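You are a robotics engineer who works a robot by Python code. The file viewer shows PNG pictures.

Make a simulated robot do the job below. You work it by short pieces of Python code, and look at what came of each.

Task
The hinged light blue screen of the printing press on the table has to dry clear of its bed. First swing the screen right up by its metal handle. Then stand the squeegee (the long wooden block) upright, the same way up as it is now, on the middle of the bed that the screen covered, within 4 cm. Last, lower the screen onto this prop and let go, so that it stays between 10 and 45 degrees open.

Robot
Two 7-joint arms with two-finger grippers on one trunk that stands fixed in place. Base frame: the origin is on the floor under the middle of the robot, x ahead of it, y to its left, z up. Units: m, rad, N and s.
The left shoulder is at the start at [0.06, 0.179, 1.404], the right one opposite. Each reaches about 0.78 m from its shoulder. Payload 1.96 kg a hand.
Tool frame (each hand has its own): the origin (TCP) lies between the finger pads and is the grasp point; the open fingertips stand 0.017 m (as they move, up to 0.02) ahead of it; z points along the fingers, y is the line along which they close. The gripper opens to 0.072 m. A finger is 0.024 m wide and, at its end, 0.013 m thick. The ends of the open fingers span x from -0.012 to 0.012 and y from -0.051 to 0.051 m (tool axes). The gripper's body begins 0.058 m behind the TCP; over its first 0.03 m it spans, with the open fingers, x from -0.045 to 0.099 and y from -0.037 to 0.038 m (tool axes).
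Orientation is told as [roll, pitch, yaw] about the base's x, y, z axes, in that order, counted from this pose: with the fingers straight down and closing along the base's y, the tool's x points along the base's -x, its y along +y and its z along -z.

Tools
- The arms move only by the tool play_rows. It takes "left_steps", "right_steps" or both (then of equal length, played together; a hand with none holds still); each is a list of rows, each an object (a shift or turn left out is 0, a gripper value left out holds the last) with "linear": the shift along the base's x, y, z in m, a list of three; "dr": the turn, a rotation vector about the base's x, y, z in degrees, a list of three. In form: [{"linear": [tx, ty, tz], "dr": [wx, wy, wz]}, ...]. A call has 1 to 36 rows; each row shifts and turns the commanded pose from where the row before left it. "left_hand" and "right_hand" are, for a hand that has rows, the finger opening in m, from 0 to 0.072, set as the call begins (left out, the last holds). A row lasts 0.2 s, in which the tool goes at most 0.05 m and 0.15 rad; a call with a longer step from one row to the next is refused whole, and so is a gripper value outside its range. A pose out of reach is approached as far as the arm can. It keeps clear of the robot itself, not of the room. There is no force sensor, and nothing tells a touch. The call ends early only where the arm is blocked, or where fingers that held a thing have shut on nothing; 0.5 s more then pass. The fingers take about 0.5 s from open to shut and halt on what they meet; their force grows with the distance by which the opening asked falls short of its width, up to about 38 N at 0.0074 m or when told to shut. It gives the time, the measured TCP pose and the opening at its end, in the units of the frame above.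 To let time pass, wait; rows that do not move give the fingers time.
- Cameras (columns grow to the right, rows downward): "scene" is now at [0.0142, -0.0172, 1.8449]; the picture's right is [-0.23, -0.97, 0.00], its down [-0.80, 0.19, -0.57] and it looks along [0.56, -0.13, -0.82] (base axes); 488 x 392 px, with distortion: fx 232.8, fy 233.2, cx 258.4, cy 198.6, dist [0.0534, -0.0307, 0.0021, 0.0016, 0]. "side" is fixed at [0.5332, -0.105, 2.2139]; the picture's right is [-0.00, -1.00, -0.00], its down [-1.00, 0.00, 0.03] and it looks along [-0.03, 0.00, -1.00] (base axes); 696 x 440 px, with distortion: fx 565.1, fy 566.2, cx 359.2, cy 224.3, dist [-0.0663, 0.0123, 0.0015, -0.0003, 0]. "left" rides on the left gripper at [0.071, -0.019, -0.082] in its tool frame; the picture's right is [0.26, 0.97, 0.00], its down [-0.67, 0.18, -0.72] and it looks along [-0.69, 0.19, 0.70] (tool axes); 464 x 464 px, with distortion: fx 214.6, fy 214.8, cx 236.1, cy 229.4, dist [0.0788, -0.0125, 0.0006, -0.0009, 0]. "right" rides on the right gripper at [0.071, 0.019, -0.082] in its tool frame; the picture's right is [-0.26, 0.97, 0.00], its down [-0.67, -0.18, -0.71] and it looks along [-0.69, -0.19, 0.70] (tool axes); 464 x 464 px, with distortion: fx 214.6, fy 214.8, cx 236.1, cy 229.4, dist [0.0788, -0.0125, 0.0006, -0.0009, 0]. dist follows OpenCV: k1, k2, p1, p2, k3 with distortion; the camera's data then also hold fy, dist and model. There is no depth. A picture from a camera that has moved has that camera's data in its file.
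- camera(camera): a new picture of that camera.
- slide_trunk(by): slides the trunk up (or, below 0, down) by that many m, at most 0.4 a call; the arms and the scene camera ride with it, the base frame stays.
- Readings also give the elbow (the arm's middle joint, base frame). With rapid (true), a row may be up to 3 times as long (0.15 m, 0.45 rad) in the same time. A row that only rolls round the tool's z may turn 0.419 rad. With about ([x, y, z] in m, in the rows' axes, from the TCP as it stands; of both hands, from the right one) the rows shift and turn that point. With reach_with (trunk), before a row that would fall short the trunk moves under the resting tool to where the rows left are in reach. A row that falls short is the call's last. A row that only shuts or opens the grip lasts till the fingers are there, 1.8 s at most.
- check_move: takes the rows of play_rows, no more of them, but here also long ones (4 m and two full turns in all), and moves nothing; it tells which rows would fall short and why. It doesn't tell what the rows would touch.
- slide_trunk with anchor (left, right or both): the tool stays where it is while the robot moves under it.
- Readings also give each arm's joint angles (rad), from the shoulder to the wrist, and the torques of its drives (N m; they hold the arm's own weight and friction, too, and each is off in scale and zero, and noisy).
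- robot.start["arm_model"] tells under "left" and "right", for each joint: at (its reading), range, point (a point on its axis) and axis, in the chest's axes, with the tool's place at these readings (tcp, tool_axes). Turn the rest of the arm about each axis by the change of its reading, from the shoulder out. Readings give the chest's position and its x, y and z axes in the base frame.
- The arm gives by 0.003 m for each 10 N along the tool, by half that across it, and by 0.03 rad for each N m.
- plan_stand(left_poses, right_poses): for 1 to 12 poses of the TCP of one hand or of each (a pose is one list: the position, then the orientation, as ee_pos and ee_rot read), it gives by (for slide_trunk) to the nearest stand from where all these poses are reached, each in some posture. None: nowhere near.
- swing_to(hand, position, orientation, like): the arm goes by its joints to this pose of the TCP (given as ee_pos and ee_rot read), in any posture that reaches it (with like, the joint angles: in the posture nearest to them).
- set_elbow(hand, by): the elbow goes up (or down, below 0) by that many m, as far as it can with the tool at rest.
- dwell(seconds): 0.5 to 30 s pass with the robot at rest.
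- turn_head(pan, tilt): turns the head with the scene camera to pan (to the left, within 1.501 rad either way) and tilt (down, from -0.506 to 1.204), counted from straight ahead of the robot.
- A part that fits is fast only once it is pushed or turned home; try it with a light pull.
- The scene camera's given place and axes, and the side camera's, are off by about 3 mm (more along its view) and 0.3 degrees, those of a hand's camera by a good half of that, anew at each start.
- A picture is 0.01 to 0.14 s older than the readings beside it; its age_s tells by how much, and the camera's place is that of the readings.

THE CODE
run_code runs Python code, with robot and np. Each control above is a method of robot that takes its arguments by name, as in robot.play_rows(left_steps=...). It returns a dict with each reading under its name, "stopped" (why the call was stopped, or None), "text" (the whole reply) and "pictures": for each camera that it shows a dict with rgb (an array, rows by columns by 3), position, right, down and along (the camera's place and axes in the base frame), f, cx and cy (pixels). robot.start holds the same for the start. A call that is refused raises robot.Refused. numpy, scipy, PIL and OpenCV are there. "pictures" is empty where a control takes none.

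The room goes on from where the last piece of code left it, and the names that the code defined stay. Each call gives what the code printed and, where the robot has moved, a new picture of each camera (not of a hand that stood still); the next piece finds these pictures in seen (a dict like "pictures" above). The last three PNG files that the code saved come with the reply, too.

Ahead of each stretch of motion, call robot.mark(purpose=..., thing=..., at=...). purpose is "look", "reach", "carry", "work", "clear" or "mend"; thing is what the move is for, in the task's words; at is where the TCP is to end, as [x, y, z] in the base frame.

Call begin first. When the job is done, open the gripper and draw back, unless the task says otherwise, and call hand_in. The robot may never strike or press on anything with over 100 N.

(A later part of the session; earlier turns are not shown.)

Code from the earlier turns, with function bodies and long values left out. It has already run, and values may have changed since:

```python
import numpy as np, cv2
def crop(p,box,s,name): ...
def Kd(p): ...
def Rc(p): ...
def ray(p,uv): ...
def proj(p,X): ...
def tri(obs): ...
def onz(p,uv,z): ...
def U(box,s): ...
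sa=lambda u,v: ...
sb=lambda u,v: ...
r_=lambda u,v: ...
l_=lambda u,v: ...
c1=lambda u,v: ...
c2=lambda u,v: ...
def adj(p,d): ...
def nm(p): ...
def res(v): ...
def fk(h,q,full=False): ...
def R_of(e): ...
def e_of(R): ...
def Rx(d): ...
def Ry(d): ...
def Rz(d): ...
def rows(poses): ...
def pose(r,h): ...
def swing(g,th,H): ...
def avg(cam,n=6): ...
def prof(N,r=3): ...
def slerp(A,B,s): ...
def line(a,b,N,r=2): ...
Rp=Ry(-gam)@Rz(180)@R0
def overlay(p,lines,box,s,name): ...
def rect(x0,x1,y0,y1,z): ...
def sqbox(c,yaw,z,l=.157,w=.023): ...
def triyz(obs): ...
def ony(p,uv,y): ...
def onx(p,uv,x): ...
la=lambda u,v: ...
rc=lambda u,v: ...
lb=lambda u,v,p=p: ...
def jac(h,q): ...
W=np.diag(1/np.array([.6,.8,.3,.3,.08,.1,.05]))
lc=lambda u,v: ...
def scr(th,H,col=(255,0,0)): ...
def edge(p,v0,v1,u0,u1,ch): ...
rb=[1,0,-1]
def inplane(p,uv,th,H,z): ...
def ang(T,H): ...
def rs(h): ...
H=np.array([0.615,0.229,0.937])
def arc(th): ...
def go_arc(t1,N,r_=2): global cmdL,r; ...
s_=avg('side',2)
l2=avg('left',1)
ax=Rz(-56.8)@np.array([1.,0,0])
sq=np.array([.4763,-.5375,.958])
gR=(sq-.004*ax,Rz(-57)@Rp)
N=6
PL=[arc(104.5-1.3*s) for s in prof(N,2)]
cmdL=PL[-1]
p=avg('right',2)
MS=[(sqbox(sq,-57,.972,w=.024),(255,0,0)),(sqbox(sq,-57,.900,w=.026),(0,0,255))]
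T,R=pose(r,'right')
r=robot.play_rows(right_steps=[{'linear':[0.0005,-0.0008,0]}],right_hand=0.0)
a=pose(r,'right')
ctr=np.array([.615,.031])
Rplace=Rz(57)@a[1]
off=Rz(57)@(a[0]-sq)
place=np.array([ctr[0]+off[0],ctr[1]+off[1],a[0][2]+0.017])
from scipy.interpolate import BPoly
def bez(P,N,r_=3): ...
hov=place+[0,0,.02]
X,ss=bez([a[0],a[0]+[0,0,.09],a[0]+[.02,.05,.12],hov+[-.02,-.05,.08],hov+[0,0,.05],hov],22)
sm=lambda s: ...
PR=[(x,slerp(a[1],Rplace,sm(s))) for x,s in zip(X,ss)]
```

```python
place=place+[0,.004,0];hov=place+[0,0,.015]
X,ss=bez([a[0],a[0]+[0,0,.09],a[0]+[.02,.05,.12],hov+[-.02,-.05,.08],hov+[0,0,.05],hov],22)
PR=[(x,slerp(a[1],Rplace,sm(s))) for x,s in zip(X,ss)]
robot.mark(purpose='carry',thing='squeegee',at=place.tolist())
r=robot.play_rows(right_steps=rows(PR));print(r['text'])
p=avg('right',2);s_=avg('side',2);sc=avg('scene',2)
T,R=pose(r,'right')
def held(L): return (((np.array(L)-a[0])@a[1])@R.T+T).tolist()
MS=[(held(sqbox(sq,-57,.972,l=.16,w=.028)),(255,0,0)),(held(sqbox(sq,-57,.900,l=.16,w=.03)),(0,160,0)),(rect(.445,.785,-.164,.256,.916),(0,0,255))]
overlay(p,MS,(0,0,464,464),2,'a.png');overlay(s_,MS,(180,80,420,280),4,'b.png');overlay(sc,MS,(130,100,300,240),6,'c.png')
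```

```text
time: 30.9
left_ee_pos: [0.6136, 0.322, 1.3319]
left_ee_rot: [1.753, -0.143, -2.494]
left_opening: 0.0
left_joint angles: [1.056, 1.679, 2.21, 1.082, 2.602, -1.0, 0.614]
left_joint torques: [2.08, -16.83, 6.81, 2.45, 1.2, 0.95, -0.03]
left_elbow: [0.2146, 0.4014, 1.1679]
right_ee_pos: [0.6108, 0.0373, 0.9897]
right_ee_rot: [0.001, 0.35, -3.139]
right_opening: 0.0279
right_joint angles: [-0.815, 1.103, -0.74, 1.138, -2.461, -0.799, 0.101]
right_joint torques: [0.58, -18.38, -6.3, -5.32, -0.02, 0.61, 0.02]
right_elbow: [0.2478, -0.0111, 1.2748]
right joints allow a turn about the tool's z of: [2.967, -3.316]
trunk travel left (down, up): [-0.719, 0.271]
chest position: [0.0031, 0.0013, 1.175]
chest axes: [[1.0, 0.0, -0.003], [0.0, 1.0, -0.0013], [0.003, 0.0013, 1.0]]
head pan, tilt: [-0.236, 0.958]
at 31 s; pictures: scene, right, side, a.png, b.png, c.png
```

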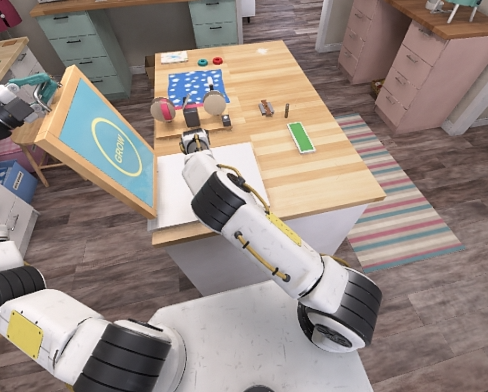

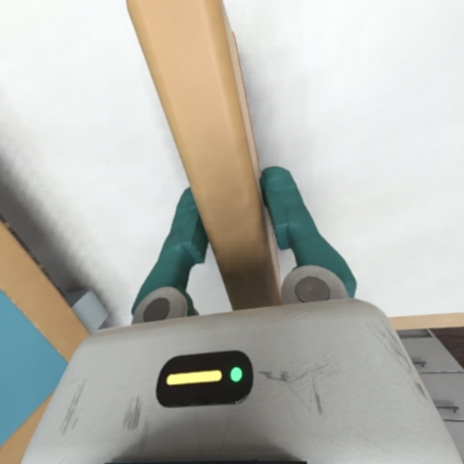

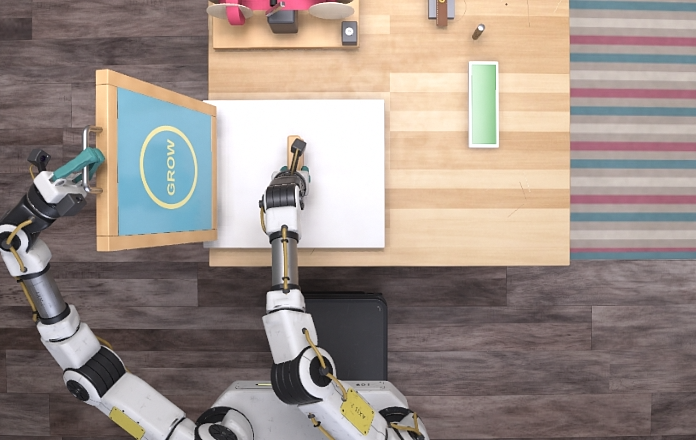

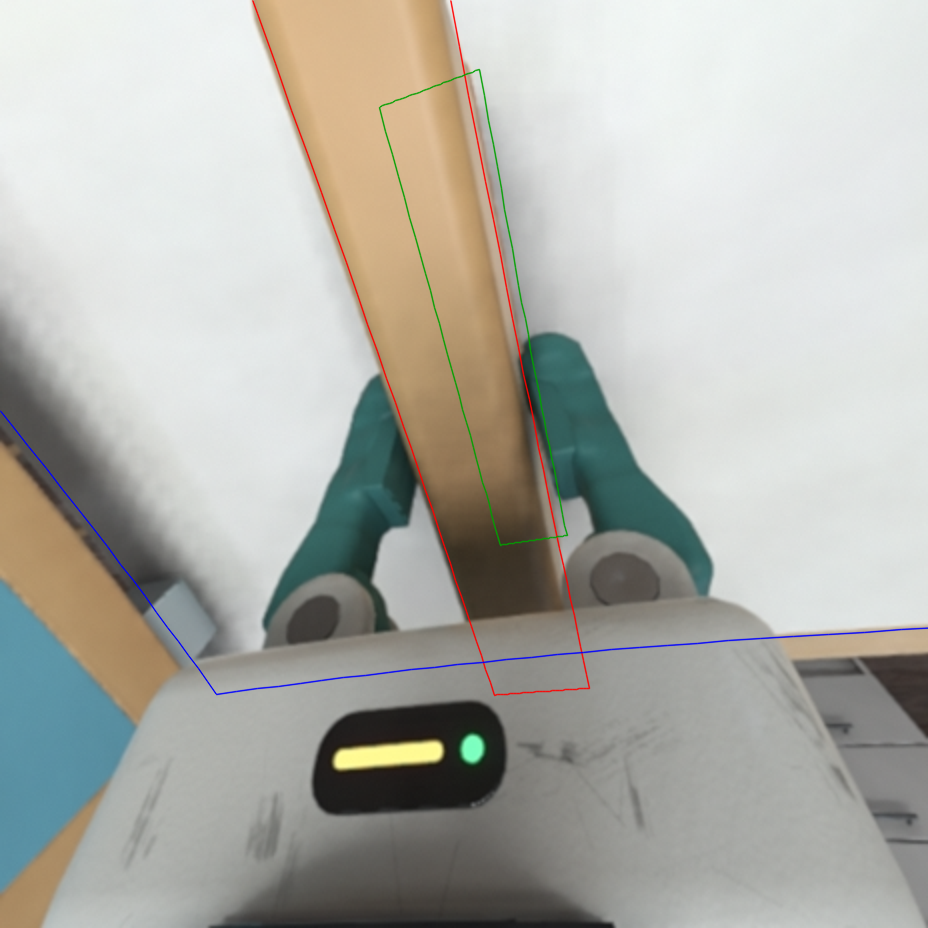

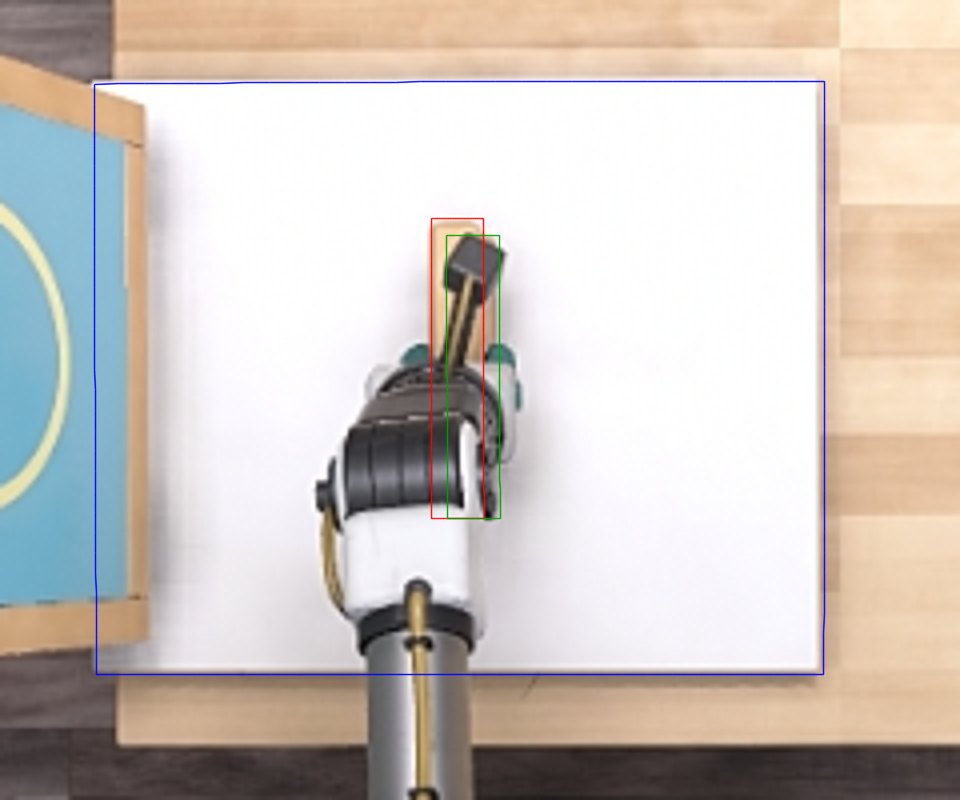

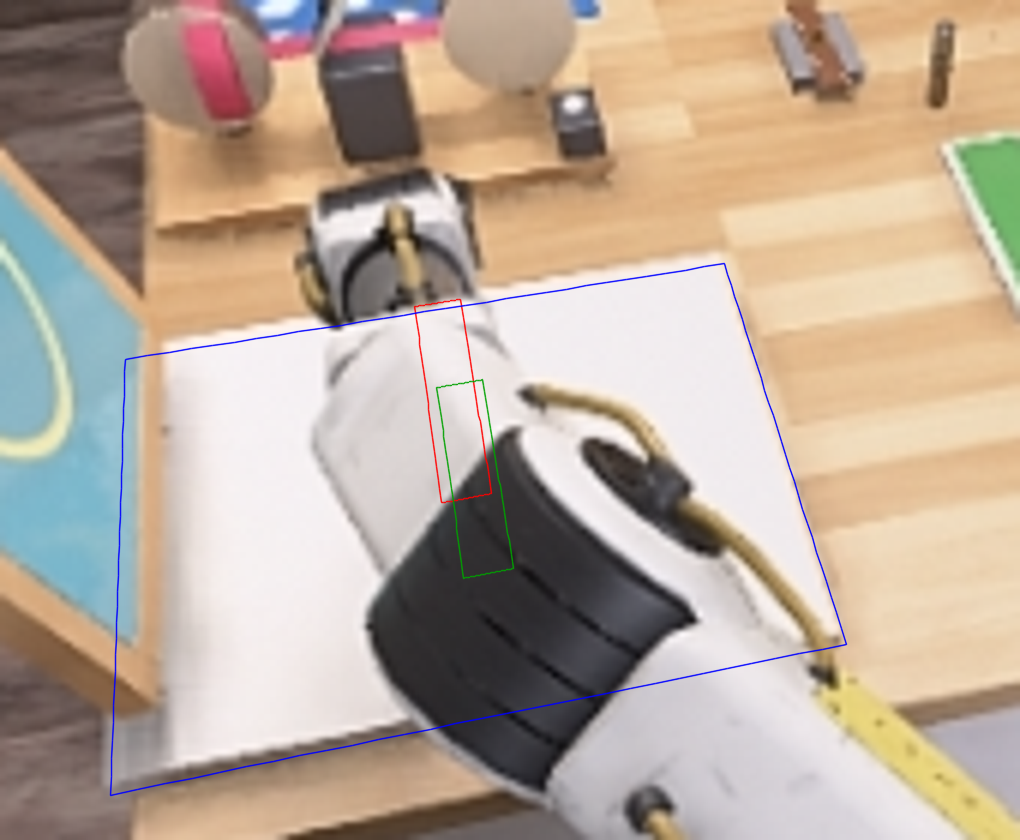

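```python
rh=r
r=robot.play_rows(right_steps=[{'linear':[0,-.0005,-d]} for d in (.007,.005,.0035)]);print(r['text'])
J=jac('right',r['right_joint angles']);dt=np.array(r['right_joint torques'])-np.array(rh['right_joint torques'])
print(np.linalg.lstsq(W@J[:3].T,-W@dt,rcond=None)[0])
```

```text
time: 31.9
left_ee_pos: [0.6133, 0.322, 1.332]
left_ee_rot: [1.753, -0.143, -2.494]
left_opening: 0.0
left_joint angles: [1.054, 1.679, 2.21, 1.082, 2.602, -1.002, 0.613]
left_joint torques: [2.71, -16.4, 6.39, 3.14, 1.17, 1.09, 0.05]
left_elbow: [0.2178, 0.4005, 1.1654]
right_ee_pos: [0.6115, 0.0357, 0.9786]
right_ee_rot: [-0.004, 0.351, -3.142]
right_opening: 0.0279
right_joint angles: [-0.806, 1.124, -0.728, 1.138, -2.447, -0.775, 0.091]
right_joint torques: [-0.54, -13.47, -3.17, -2.19, -0.11, -0.59, -0.04]
right_elbow: [0.2522, -0.0137, 1.2683]
right joints allow a turn about the tool's z of: [2.967, -3.316]
trunk travel left (down, up): [-0.719, 0.271]
chest position: [0.0027, 0.0013, 1.1752]
chest axes: [[1.0, 0.0, -0.0026], [0.0, 1.0, -0.0013], [0.0026, 0.0013, 1.0]]
head pan, tilt: [-0.236, 0.958]
[3.7016 0.2572 9.0165]
at 32 s; pictures: scene, right, side
```

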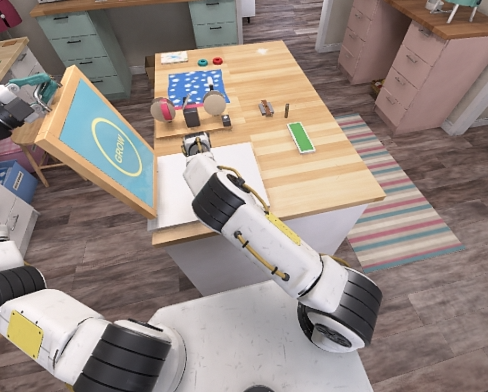

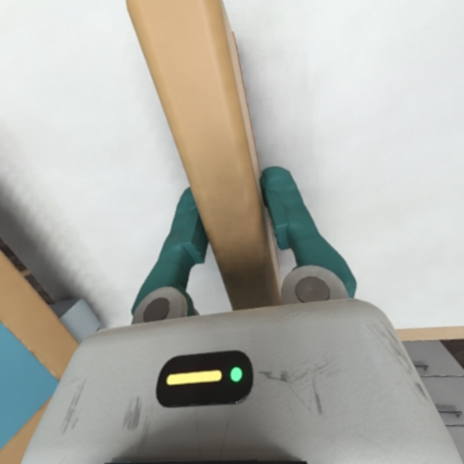

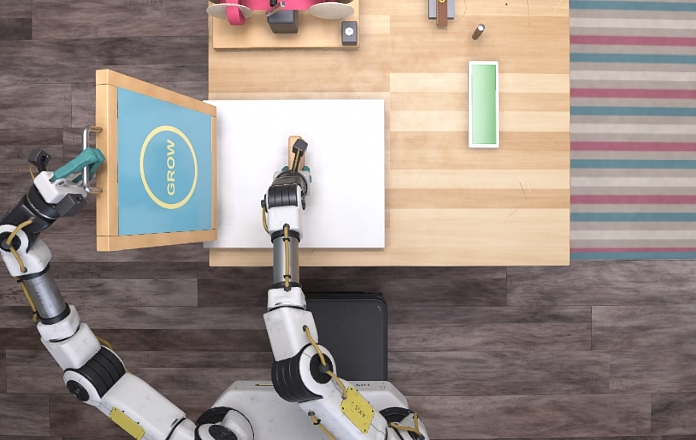

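```python
park=np.array([.47,-.42,1.13])
robot.mark(purpose='clear',thing='squeegee',at=park.tolist())
b=pose(r,'right')
X,ss=bez([b[0],b[0]+[-.025,0,.11],b[0]+[-.04,0,.17],b[0]+[-.06,-.1,.17],park],16,2)
sm2=lambda s:(lambda x:x*x*(3-2*x))(np.clip((s-.15)/.85,0,1))
PR=[(x,Rz(-35*sm2(s))@b[1]) for x,s in zip(X,ss)]
print(X[:6])
st=[{'linear':[0,0,.003]},{'linear':[0,0,0]},{'linear':[0,0,0]},{'linear':[0,0,0]}]+rows(PR)
c=robot.check_move(right_steps=st)['text'];print(c)
if c.startswith('every'):
    r=robot.play_rows(right_steps=st,right_hand=0.066);print(r['text'])
    s_=avg('side',3);sc=avg('scene',3)
    MS=[(sqbox([.615,.035],0,.991,l=.16,w=.028),(255,0,0)),(sqbox([.615,.035],0,.919,l=.16,w=.03),(0,160,0)),(rect(.445,.785,-.164,.256,.918),(0,0,255))]
    overlay(s_,MS,(180,80,420,280),5,'b.png');overlay(sc,MS,(130,110,290,240),7,'c.png')
```

```text
[[ 0.6115  0.0357  0.9786]
 [ 0.6092  0.0357  0.9888]
 [ 0.6021  0.0353  1.0194]
 [ 0.5919  0.0315  1.0598]
 [ 0.58    0.0164  1.0967]
 [ 0.5673 -0.015   1.1206]]
every row is in reach
time: 36.2
left_ee_pos: [0.6132, 0.3217, 1.3321]
left_ee_rot: [1.753, -0.143, -2.494]
left_opening: 0.0
left_joint angles: [1.054, 1.679, 2.21, 1.079, 2.602, -1.004, 0.613]
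left_joint torques: [1.13, -17.43, 5.96, 2.57, 1.22, 0.96, -0.04]
left_elbow: [0.2178, 0.4005, 1.1654]
right_ee_pos: [0.4694, -0.4203, 1.1304]
right_ee_rot: [-0.004, 0.347, 2.537]
right_opening: 0.0655
right_joint angles: [-0.384, 0.599, -1.189, 1.742, -2.388, -0.894, -0.438]
right_joint torques: [0.0, -10.32, -6.08, -5.62, 0.09, 0.58, -0.04]
right_elbow: [0.2235, -0.146, 1.3904]
right joints allow a turn about the tool's z of: [3.665, -2.793]
trunk travel left (down, up): [-0.719, 0.271]
chest position: [0.0027, 0.0007, 1.173]
chest axes: [[1.0, 0.0001, -0.0026], [-0.0001, 1.0, -0.0003], [0.0026, 0.0003, 1.0]]
head pan, tilt: [-0.236, 0.958]
at 36 s; pictures: scene, right, side, b.png, c.png
```

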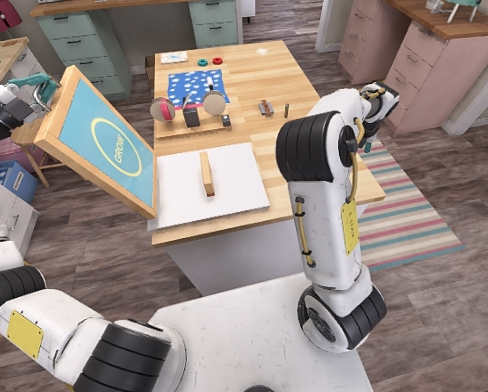

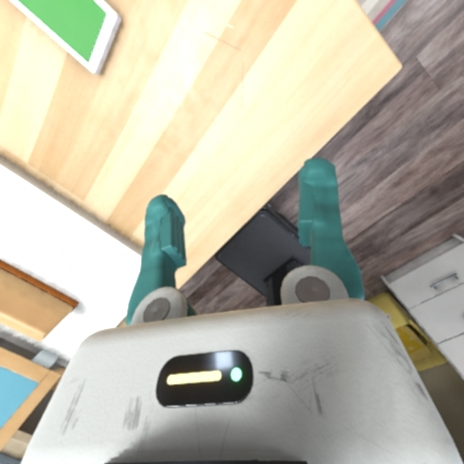

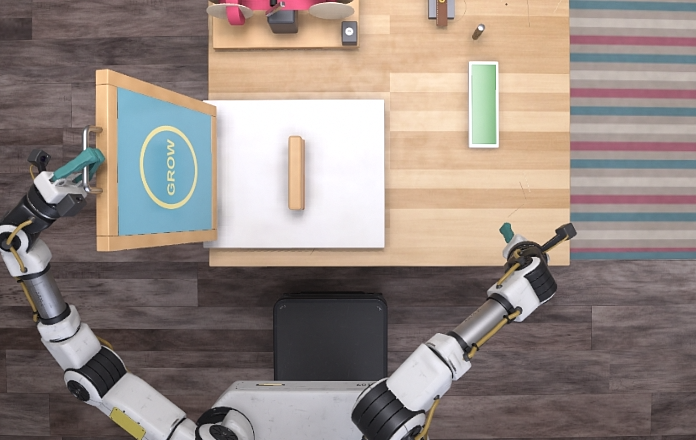

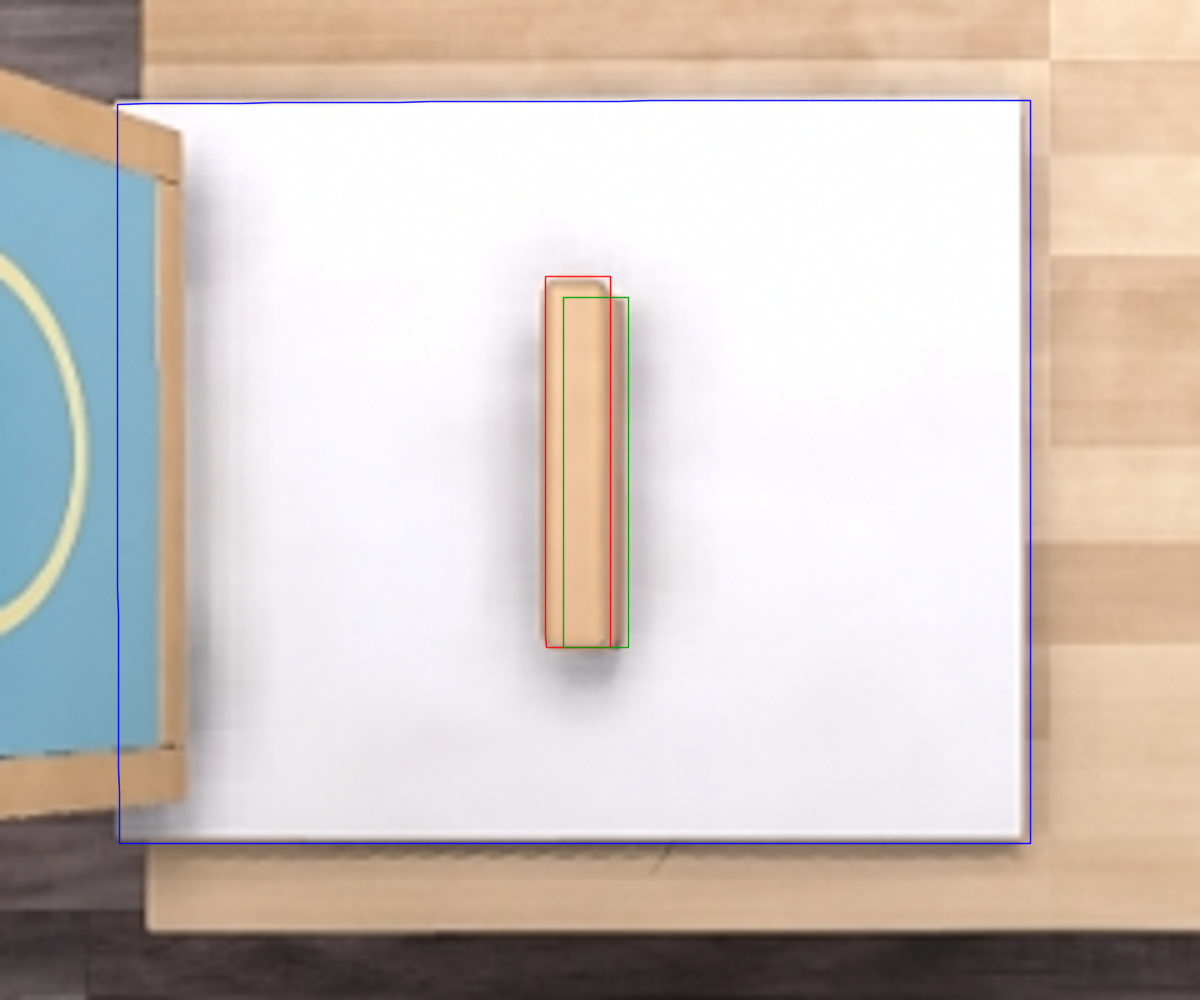

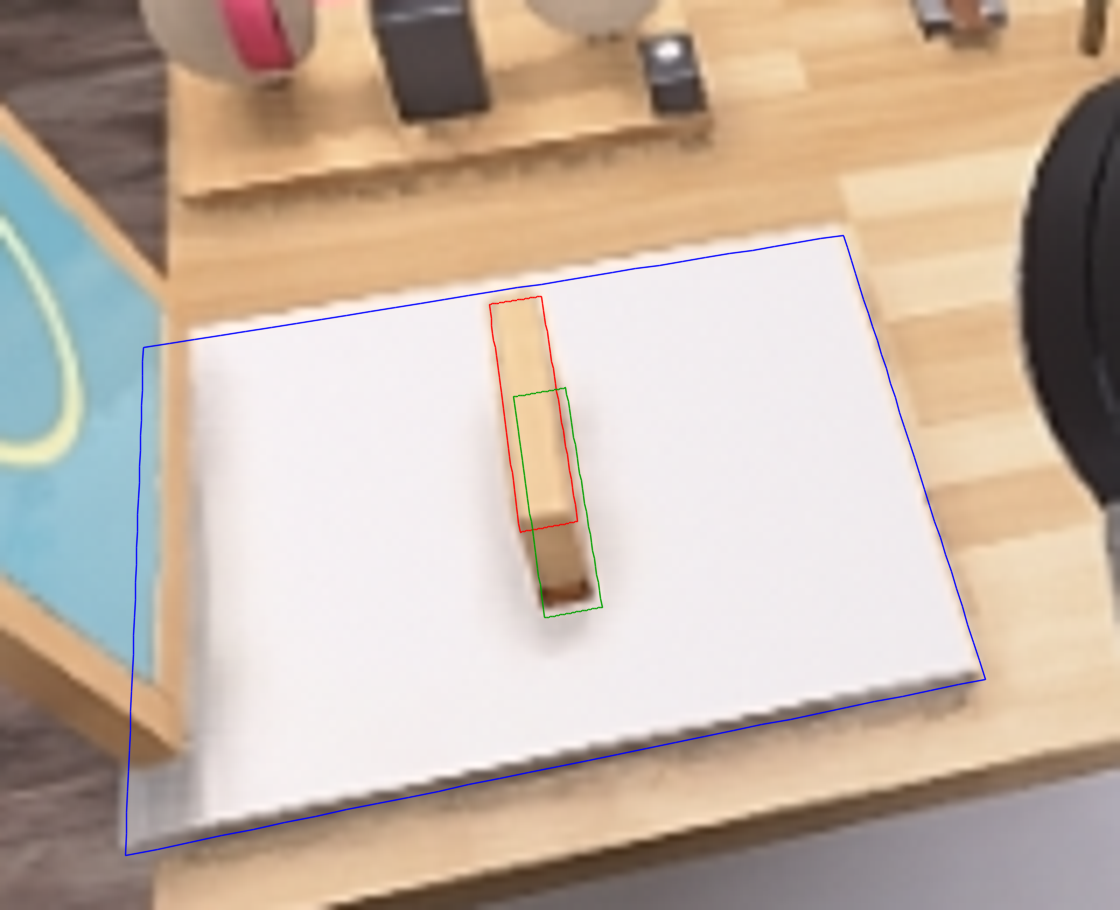

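```python
robot.mark(purpose='work',thing='screen, lowered onto the squeegee',at=arc(20.4)[0].tolist())
t0=ang(cmdL[0],H)
c=robot.check_move(left_steps=rows([cmdL]+[arc(t0+(22.3-t0)*s) for s in prof(25,4)[1:]]))['text'];print(c)
if c.startswith('every'):
    a_=go_arc(22.3,25,4);print(r['text']);r22=r
    s_=avg('side',2);l22=avg('left',2);sc=avg('scene',3);pr=avg('right',3)
    overlay(sc,scr(a_+1.2,H)+MS,(130,100,300,240),6,'a.png');overlay(pr,scr(a_+1.2,H)+MS,(0,140,200,464),4,'b.png')
```

```text
every row is in reach
cmd 22.3 meas 22.29 rad 0.4045 [ 0.6134 -0.1453  1.0904] 0.0 [-0.65, -16.26, 5.07, -4.82, -0.51, 0.8, 0.01] None
time: 41.5
left_ee_pos: [0.6134, -0.1453, 1.0904]
left_ee_rot: [0.474, 0.605, -2.855]
left_opening: 0.0
left_joint angles: [0.003, 1.031, 0.997, 1.251, 1.719, -0.689, 1.45]
left_joint torques: [-0.65, -16.26, 5.07, -4.82, -0.51, 0.8, 0.01]
left_elbow: [0.3017, 0.1527, 1.298]
right_ee_pos: [0.4695, -0.4211, 1.1286]
right_ee_rot: [-0.004, 0.349, 2.527]
right_opening: 0.0655
right_joint angles: [-0.391, 0.602, -1.196, 1.742, -2.391, -0.895, -0.426]
right_joint torques: [0.26, -10.35, -5.97, -5.47, 0.08, 0.47, 0.0]
right_elbow: [0.2258, -0.1468, 1.3891]
left joints allow a turn about the tool's z of: [4.363, -1.571]
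trunk travel left (down, up): [-0.719, 0.271]
chest position: [0.005, -0.0006, 1.1733]
chest axes: [[1.0, 0.0001, -0.0029], [-0.0001, 1.0, 0.0008], [0.0029, -0.0008, 1.0]]
head pan, tilt: [-0.236, 0.958]
at 41 s; pictures: scene, left, side, a.png, b.png
```

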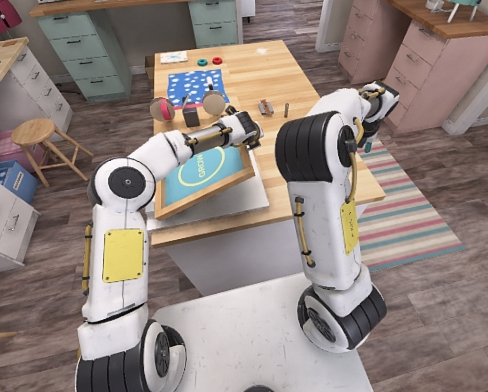

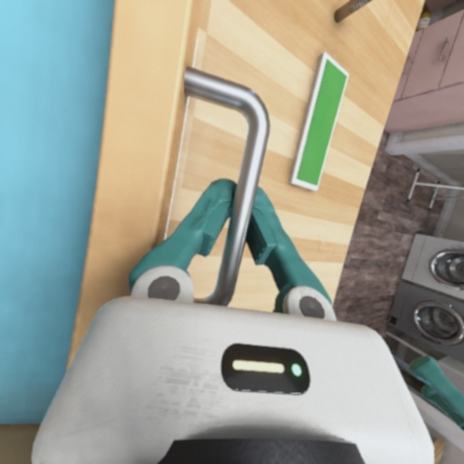

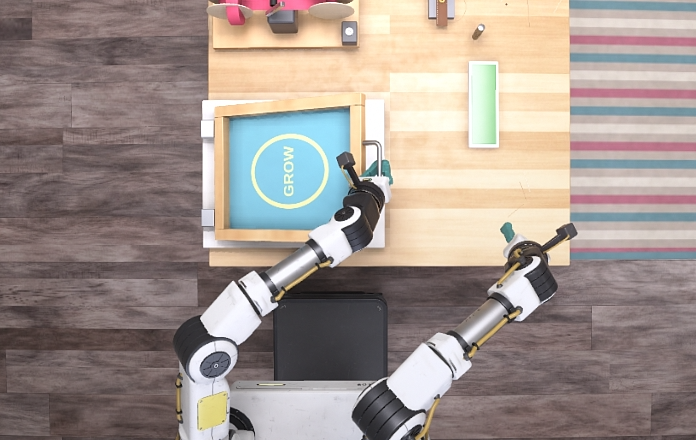

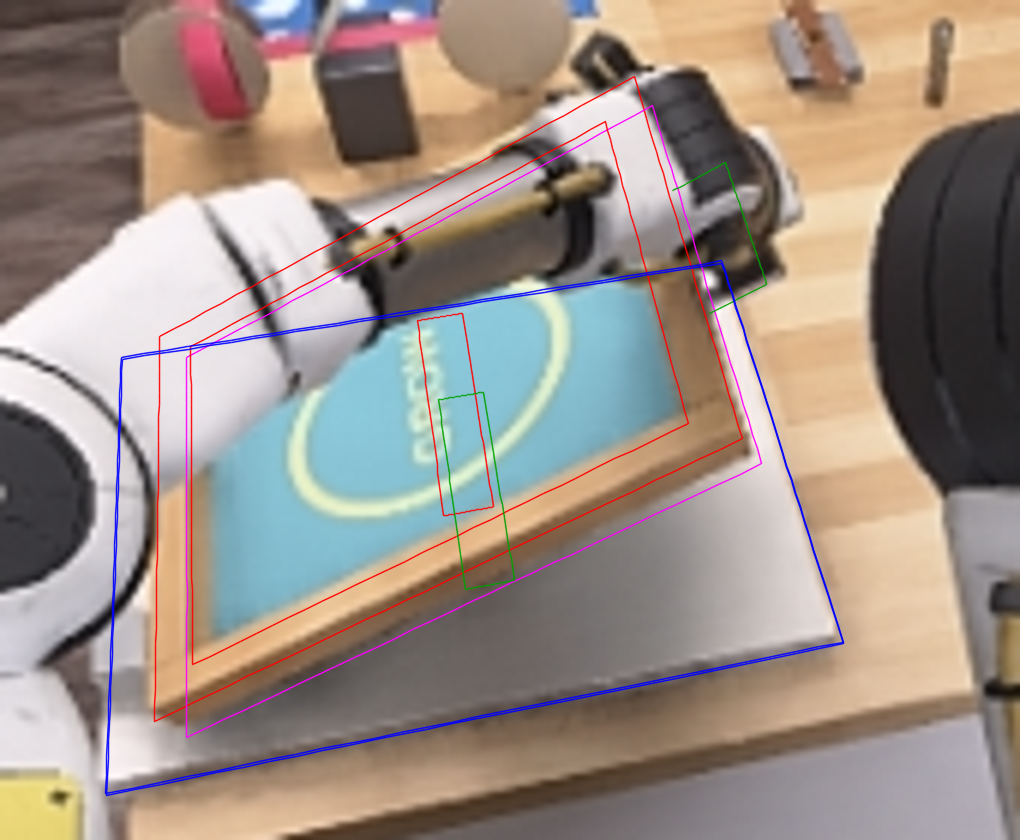

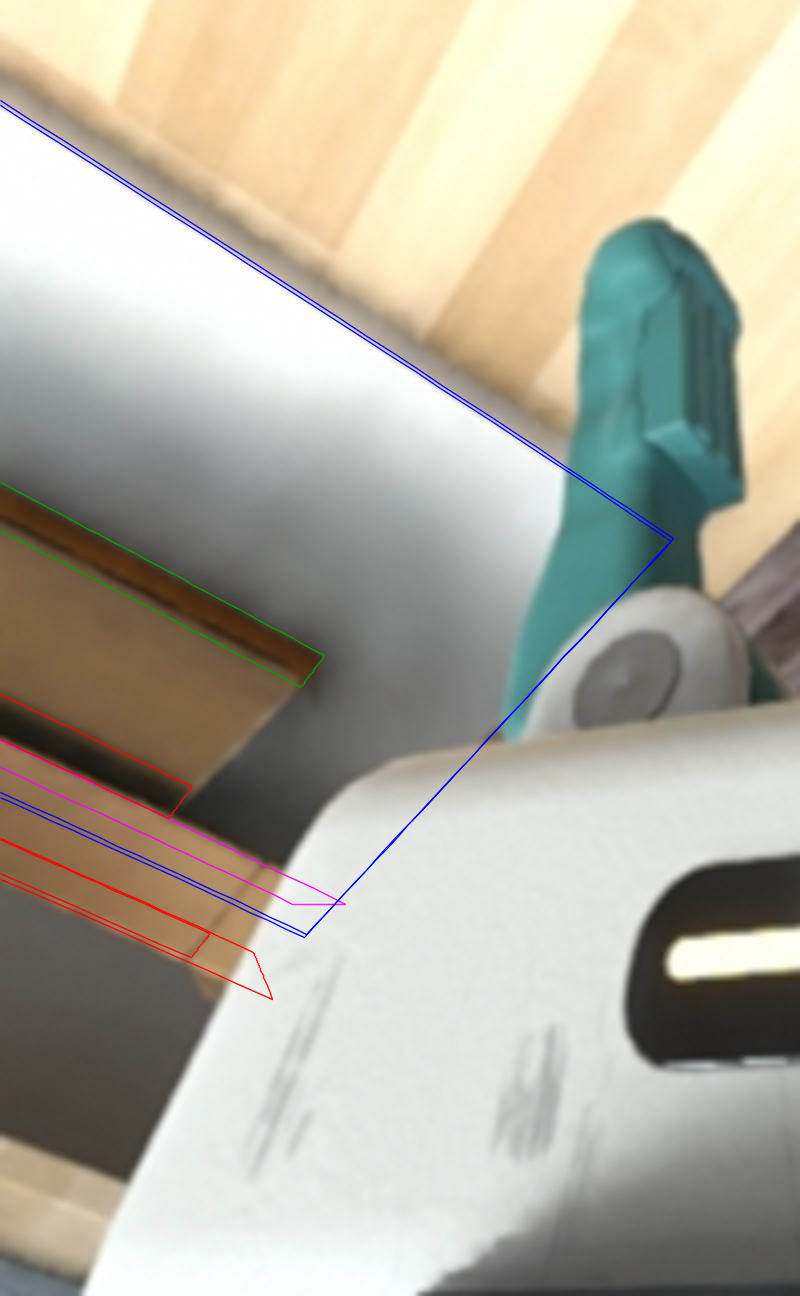

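```python
def state(rref):
    l=avg('left',2)
    J=jac('left',r['left_joint angles']);dt=np.array(r['left_joint torques'])-np.array(rref['left_joint torques'])
    print('F',np.linalg.lstsq(W@J[:3].T,-W@dt,rcond=None)[0],'edge',edge(l,60,70,85,125,rb),'ref',edge(l22,60,70,85,125,rb))
    return l
a_=go_arc(20.3,4,1);l=state(r22)
```

```text
cmd 20.3 meas 20.2 rad 0.4068 [ 0.6125 -0.1528  1.0775] 0.0 [0.92, -15.88, 3.83, -4.49, -0.63, 0.44, 0.01] None
F [-1.1892 -1.5415  1.8285] edge [92.4806 64.5   ] ref [108.4662  64.5   ]
at 43 s; pictures: scene, left, side
```

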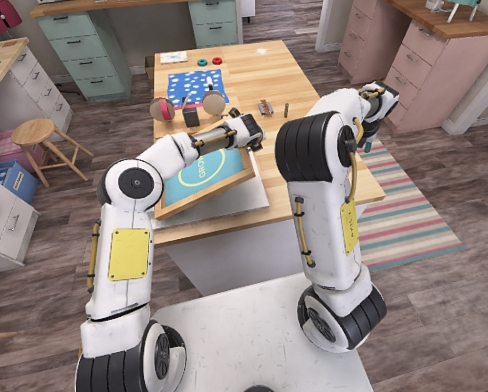

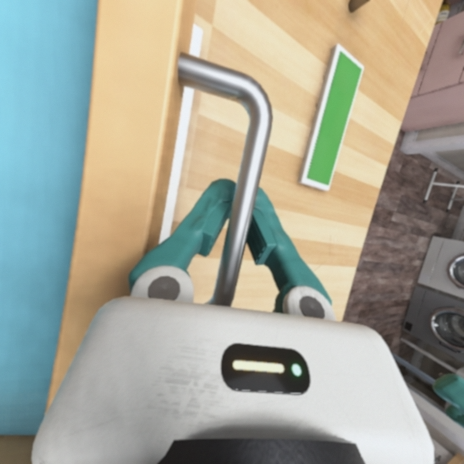

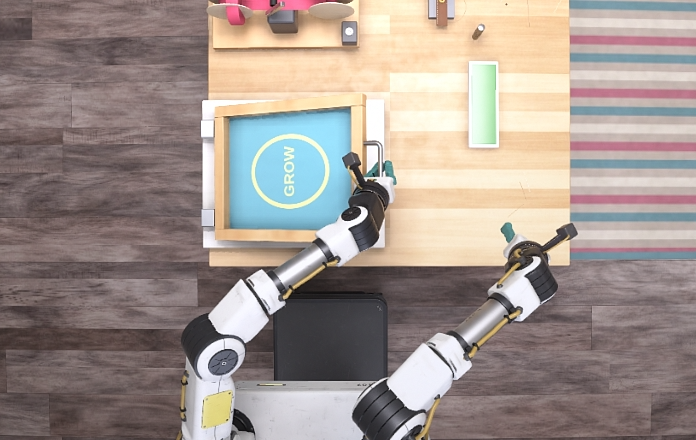

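```python
t=np.radians(21.5);er=np.array([0,-np.cos(t),np.sin(t)]);en=np.array([0,np.sin(t),np.cos(t)])
p1=cmdL[0]+.007*en+.0025*er
end=np.array([.50,-.03,1.26])
robot.mark(purpose='clear',thing='metal handle of the screen',at=end.tolist())
X,ss=bez([p1,p1+.08*en+[-.015,0,0],p1+.13*en+[-.04,0,0],end],10,3)
PL=[(x,slerp(cmdL[1],Ry(12)@cmdL[1],sm2(s))) for x,s in zip(X,ss)]
st=[{'linear':(p1-cmdL[0]).tolist()}]+[{'linear':[0,0,0]}]*4+rows(PL)
c=robot.check_move(left_steps=st)['text'];print(c)
if c.startswith('every'):
    r=robot.play_rows(left_steps=st,left_hand=0.027);print(r['text'])
    sE=avg('side',3);sc=avg('scene',3);pr=avg('right',3)
    overlay(sE,scr(22.8,H),(180,80,420,280),5,'a.png');overlay(pr,scr(22.8,H)+MS,(0,140,200,464),4,'b.png');overlay(sc,scr(22.8,H),(130,100,300,240),6,'c.png')
```

```text
every row is in reach
time: 46.0
left_ee_pos: [0.5023, -0.0313, 1.2603]
left_ee_rot: [0.376, 0.413, -2.905]
left_opening: 0.0268
left_joint angles: [0.691, 0.635, 1.595, 1.576, 2.292, -1.068, 1.115]
left_joint torques: [0.69, -6.38, 3.19, -6.09, -0.34, 0.37, 0.0]
left_elbow: [0.2049, 0.2559, 1.3897]
right_ee_pos: [0.4694, -0.4207, 1.1287]
right_ee_rot: [-0.004, 0.349, 2.527]
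right_opening: 0.0655
right_joint angles: [-0.389, 0.604, -1.192, 1.738, -2.389, -0.897, -0.424]
right_joint torques: [0.12, -10.69, -6.09, -5.24, 0.08, 0.56, -0.02]
right_elbow: [0.222, -0.1469, 1.3905]
left joints allow a turn about the tool's z of: [4.189, -2.094]
trunk travel left (down, up): [-0.719, 0.271]
chest position: [0.0029, -0.0008, 1.1734]
chest axes: [[1.0, 0.0, -0.002], [0.0, 1.0, 0.0006], [0.002, -0.0006, 1.0]]
head pan, tilt: [-0.236, 0.958]
at 46 s; pictures: scene, left, side, a.png, b.png, c.png
```

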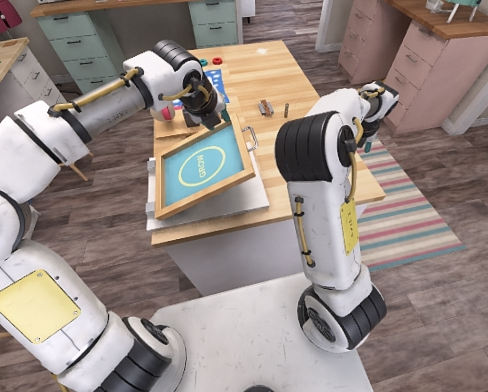

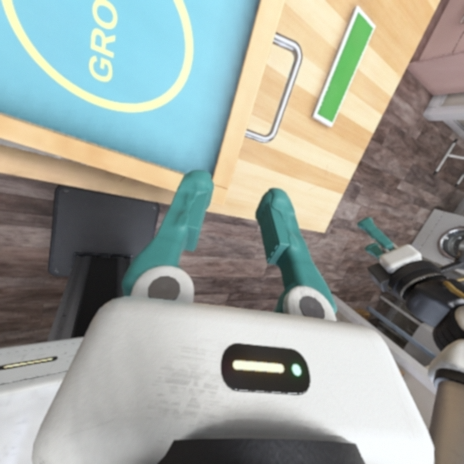

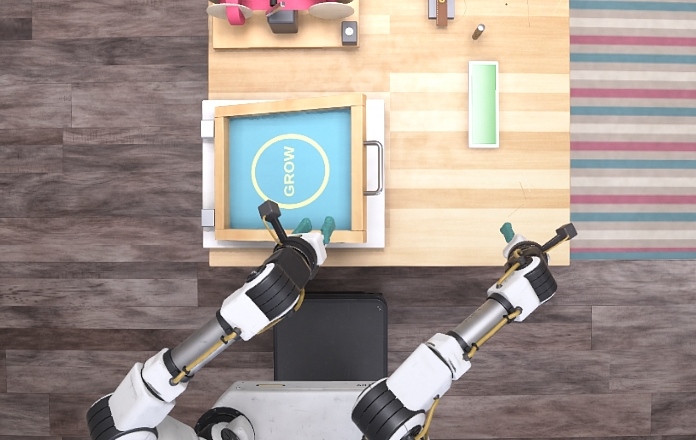

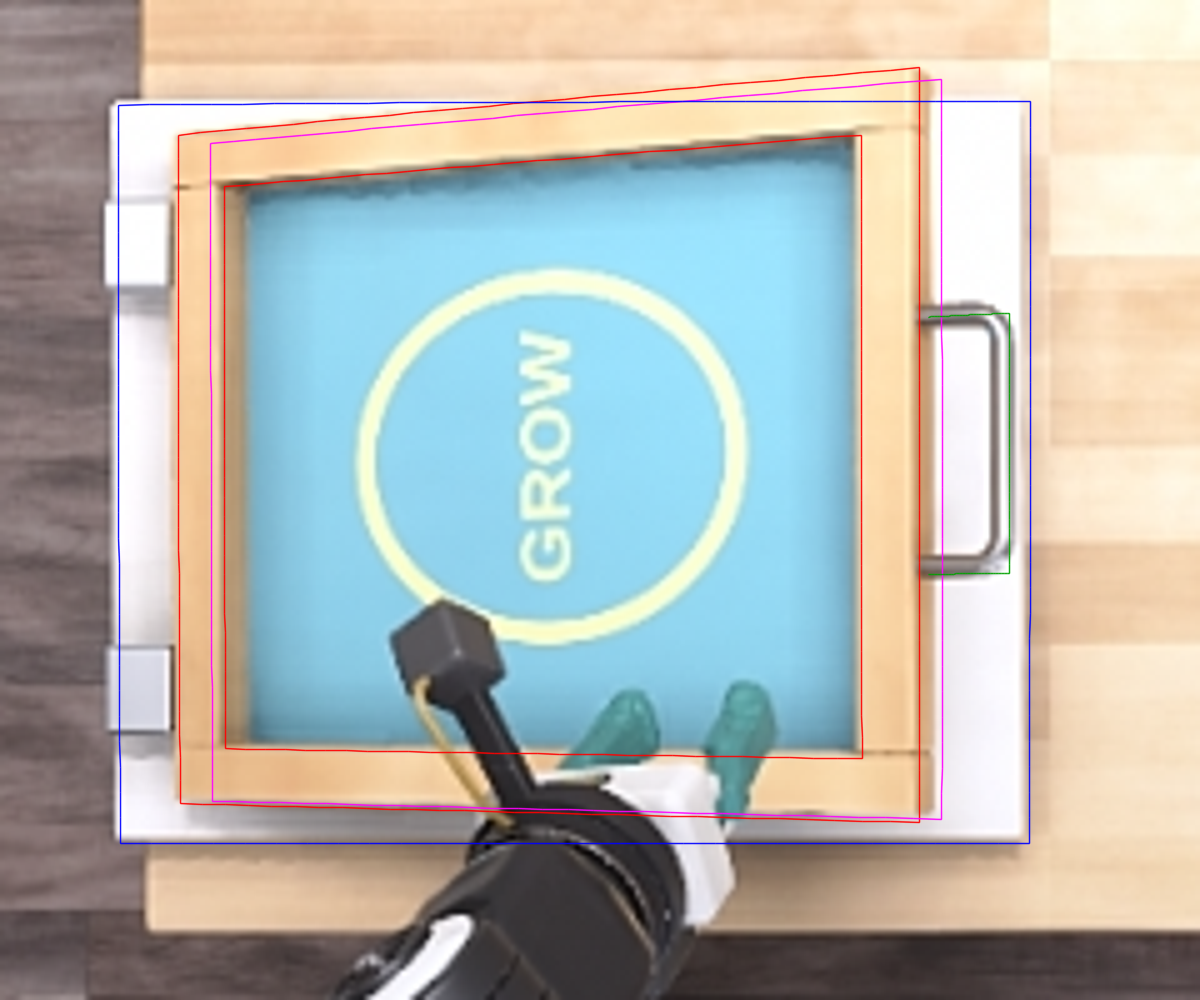

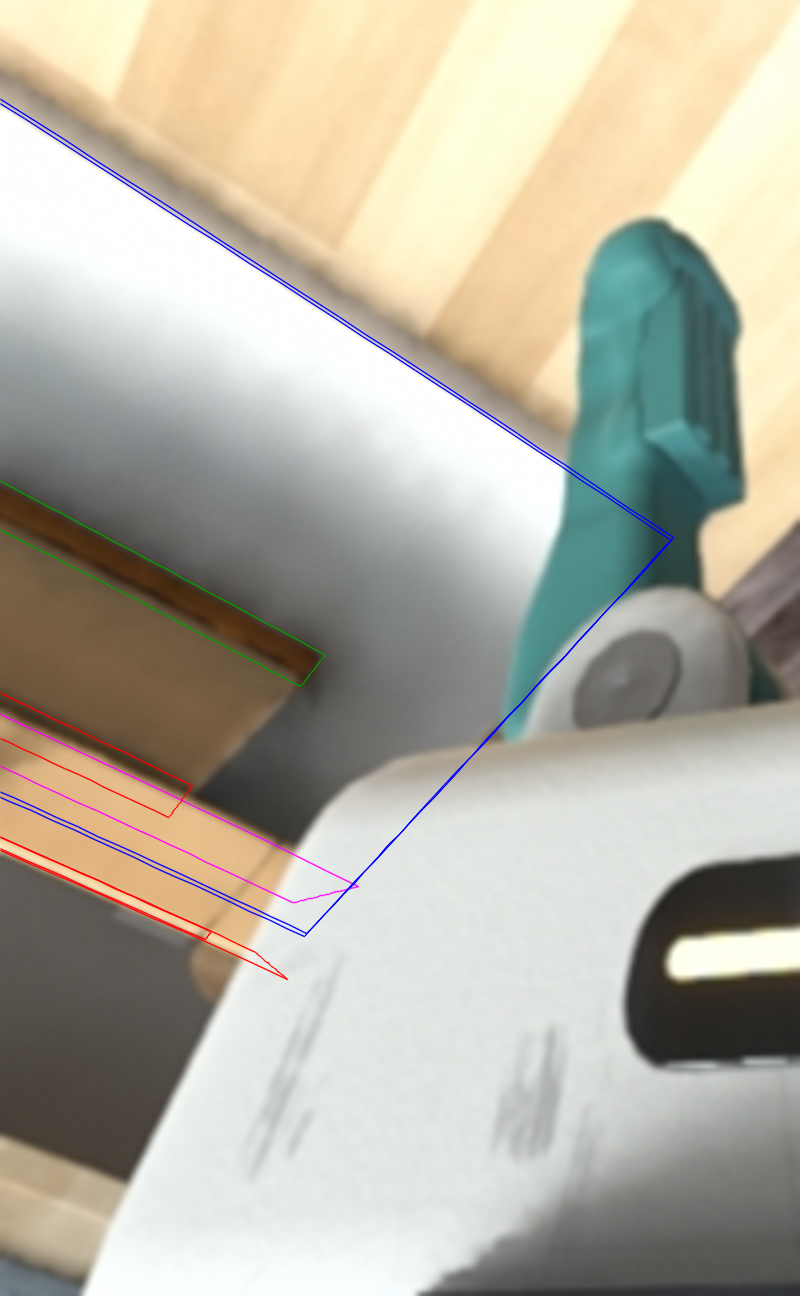

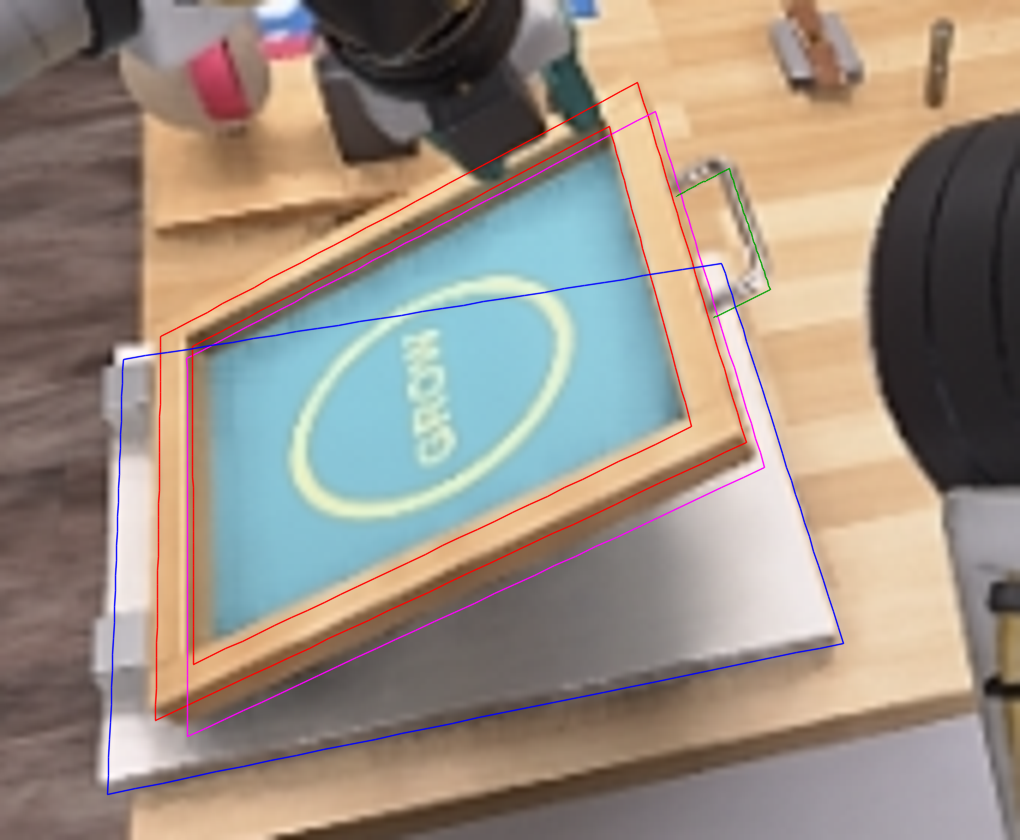

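```python
lA=avg('left',2)
r=robot.dwell(seconds=3)
lB=avg('left',2);prB=avg('right',2)
print(edge(lA,60,64,235,252,rb),edge(lB,60,64,235,252,rb))
overlay(prB,scr(22.8,H)+MS,(0,220,140,400),6,'b.png')
```

```text
[243.3462  61.5   ] [243.3787  61.5   ]
at 49 s; pictures: scene, side, b.png
```

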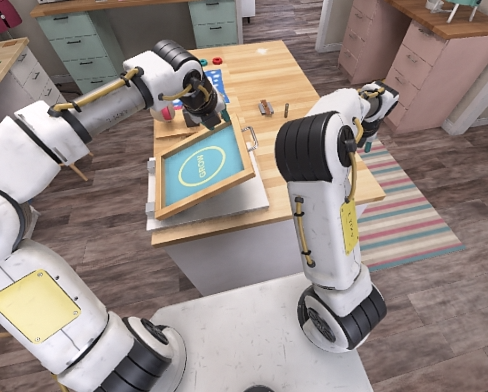

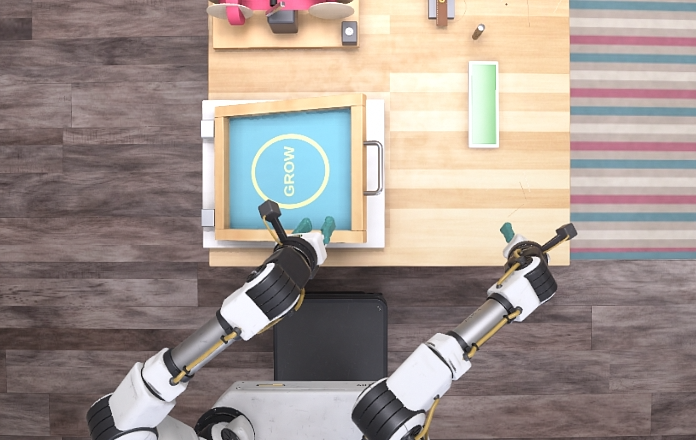

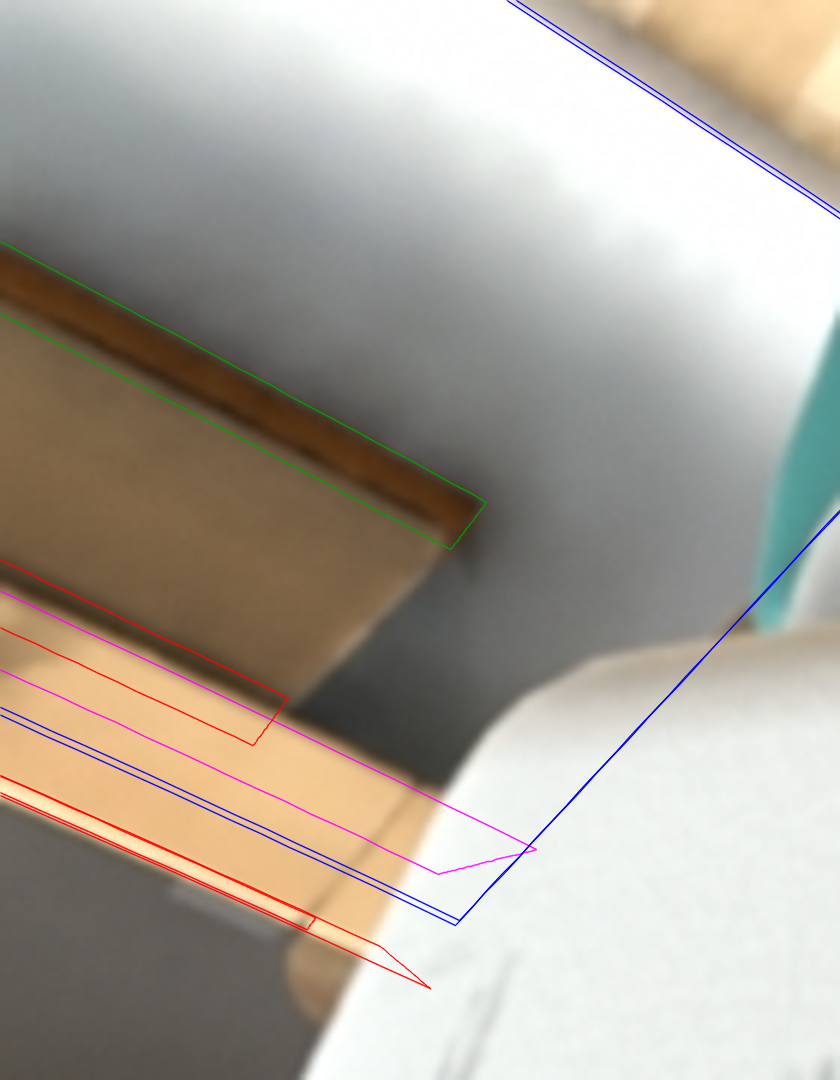

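Request:
hand_in()

```text
Handed in.
```

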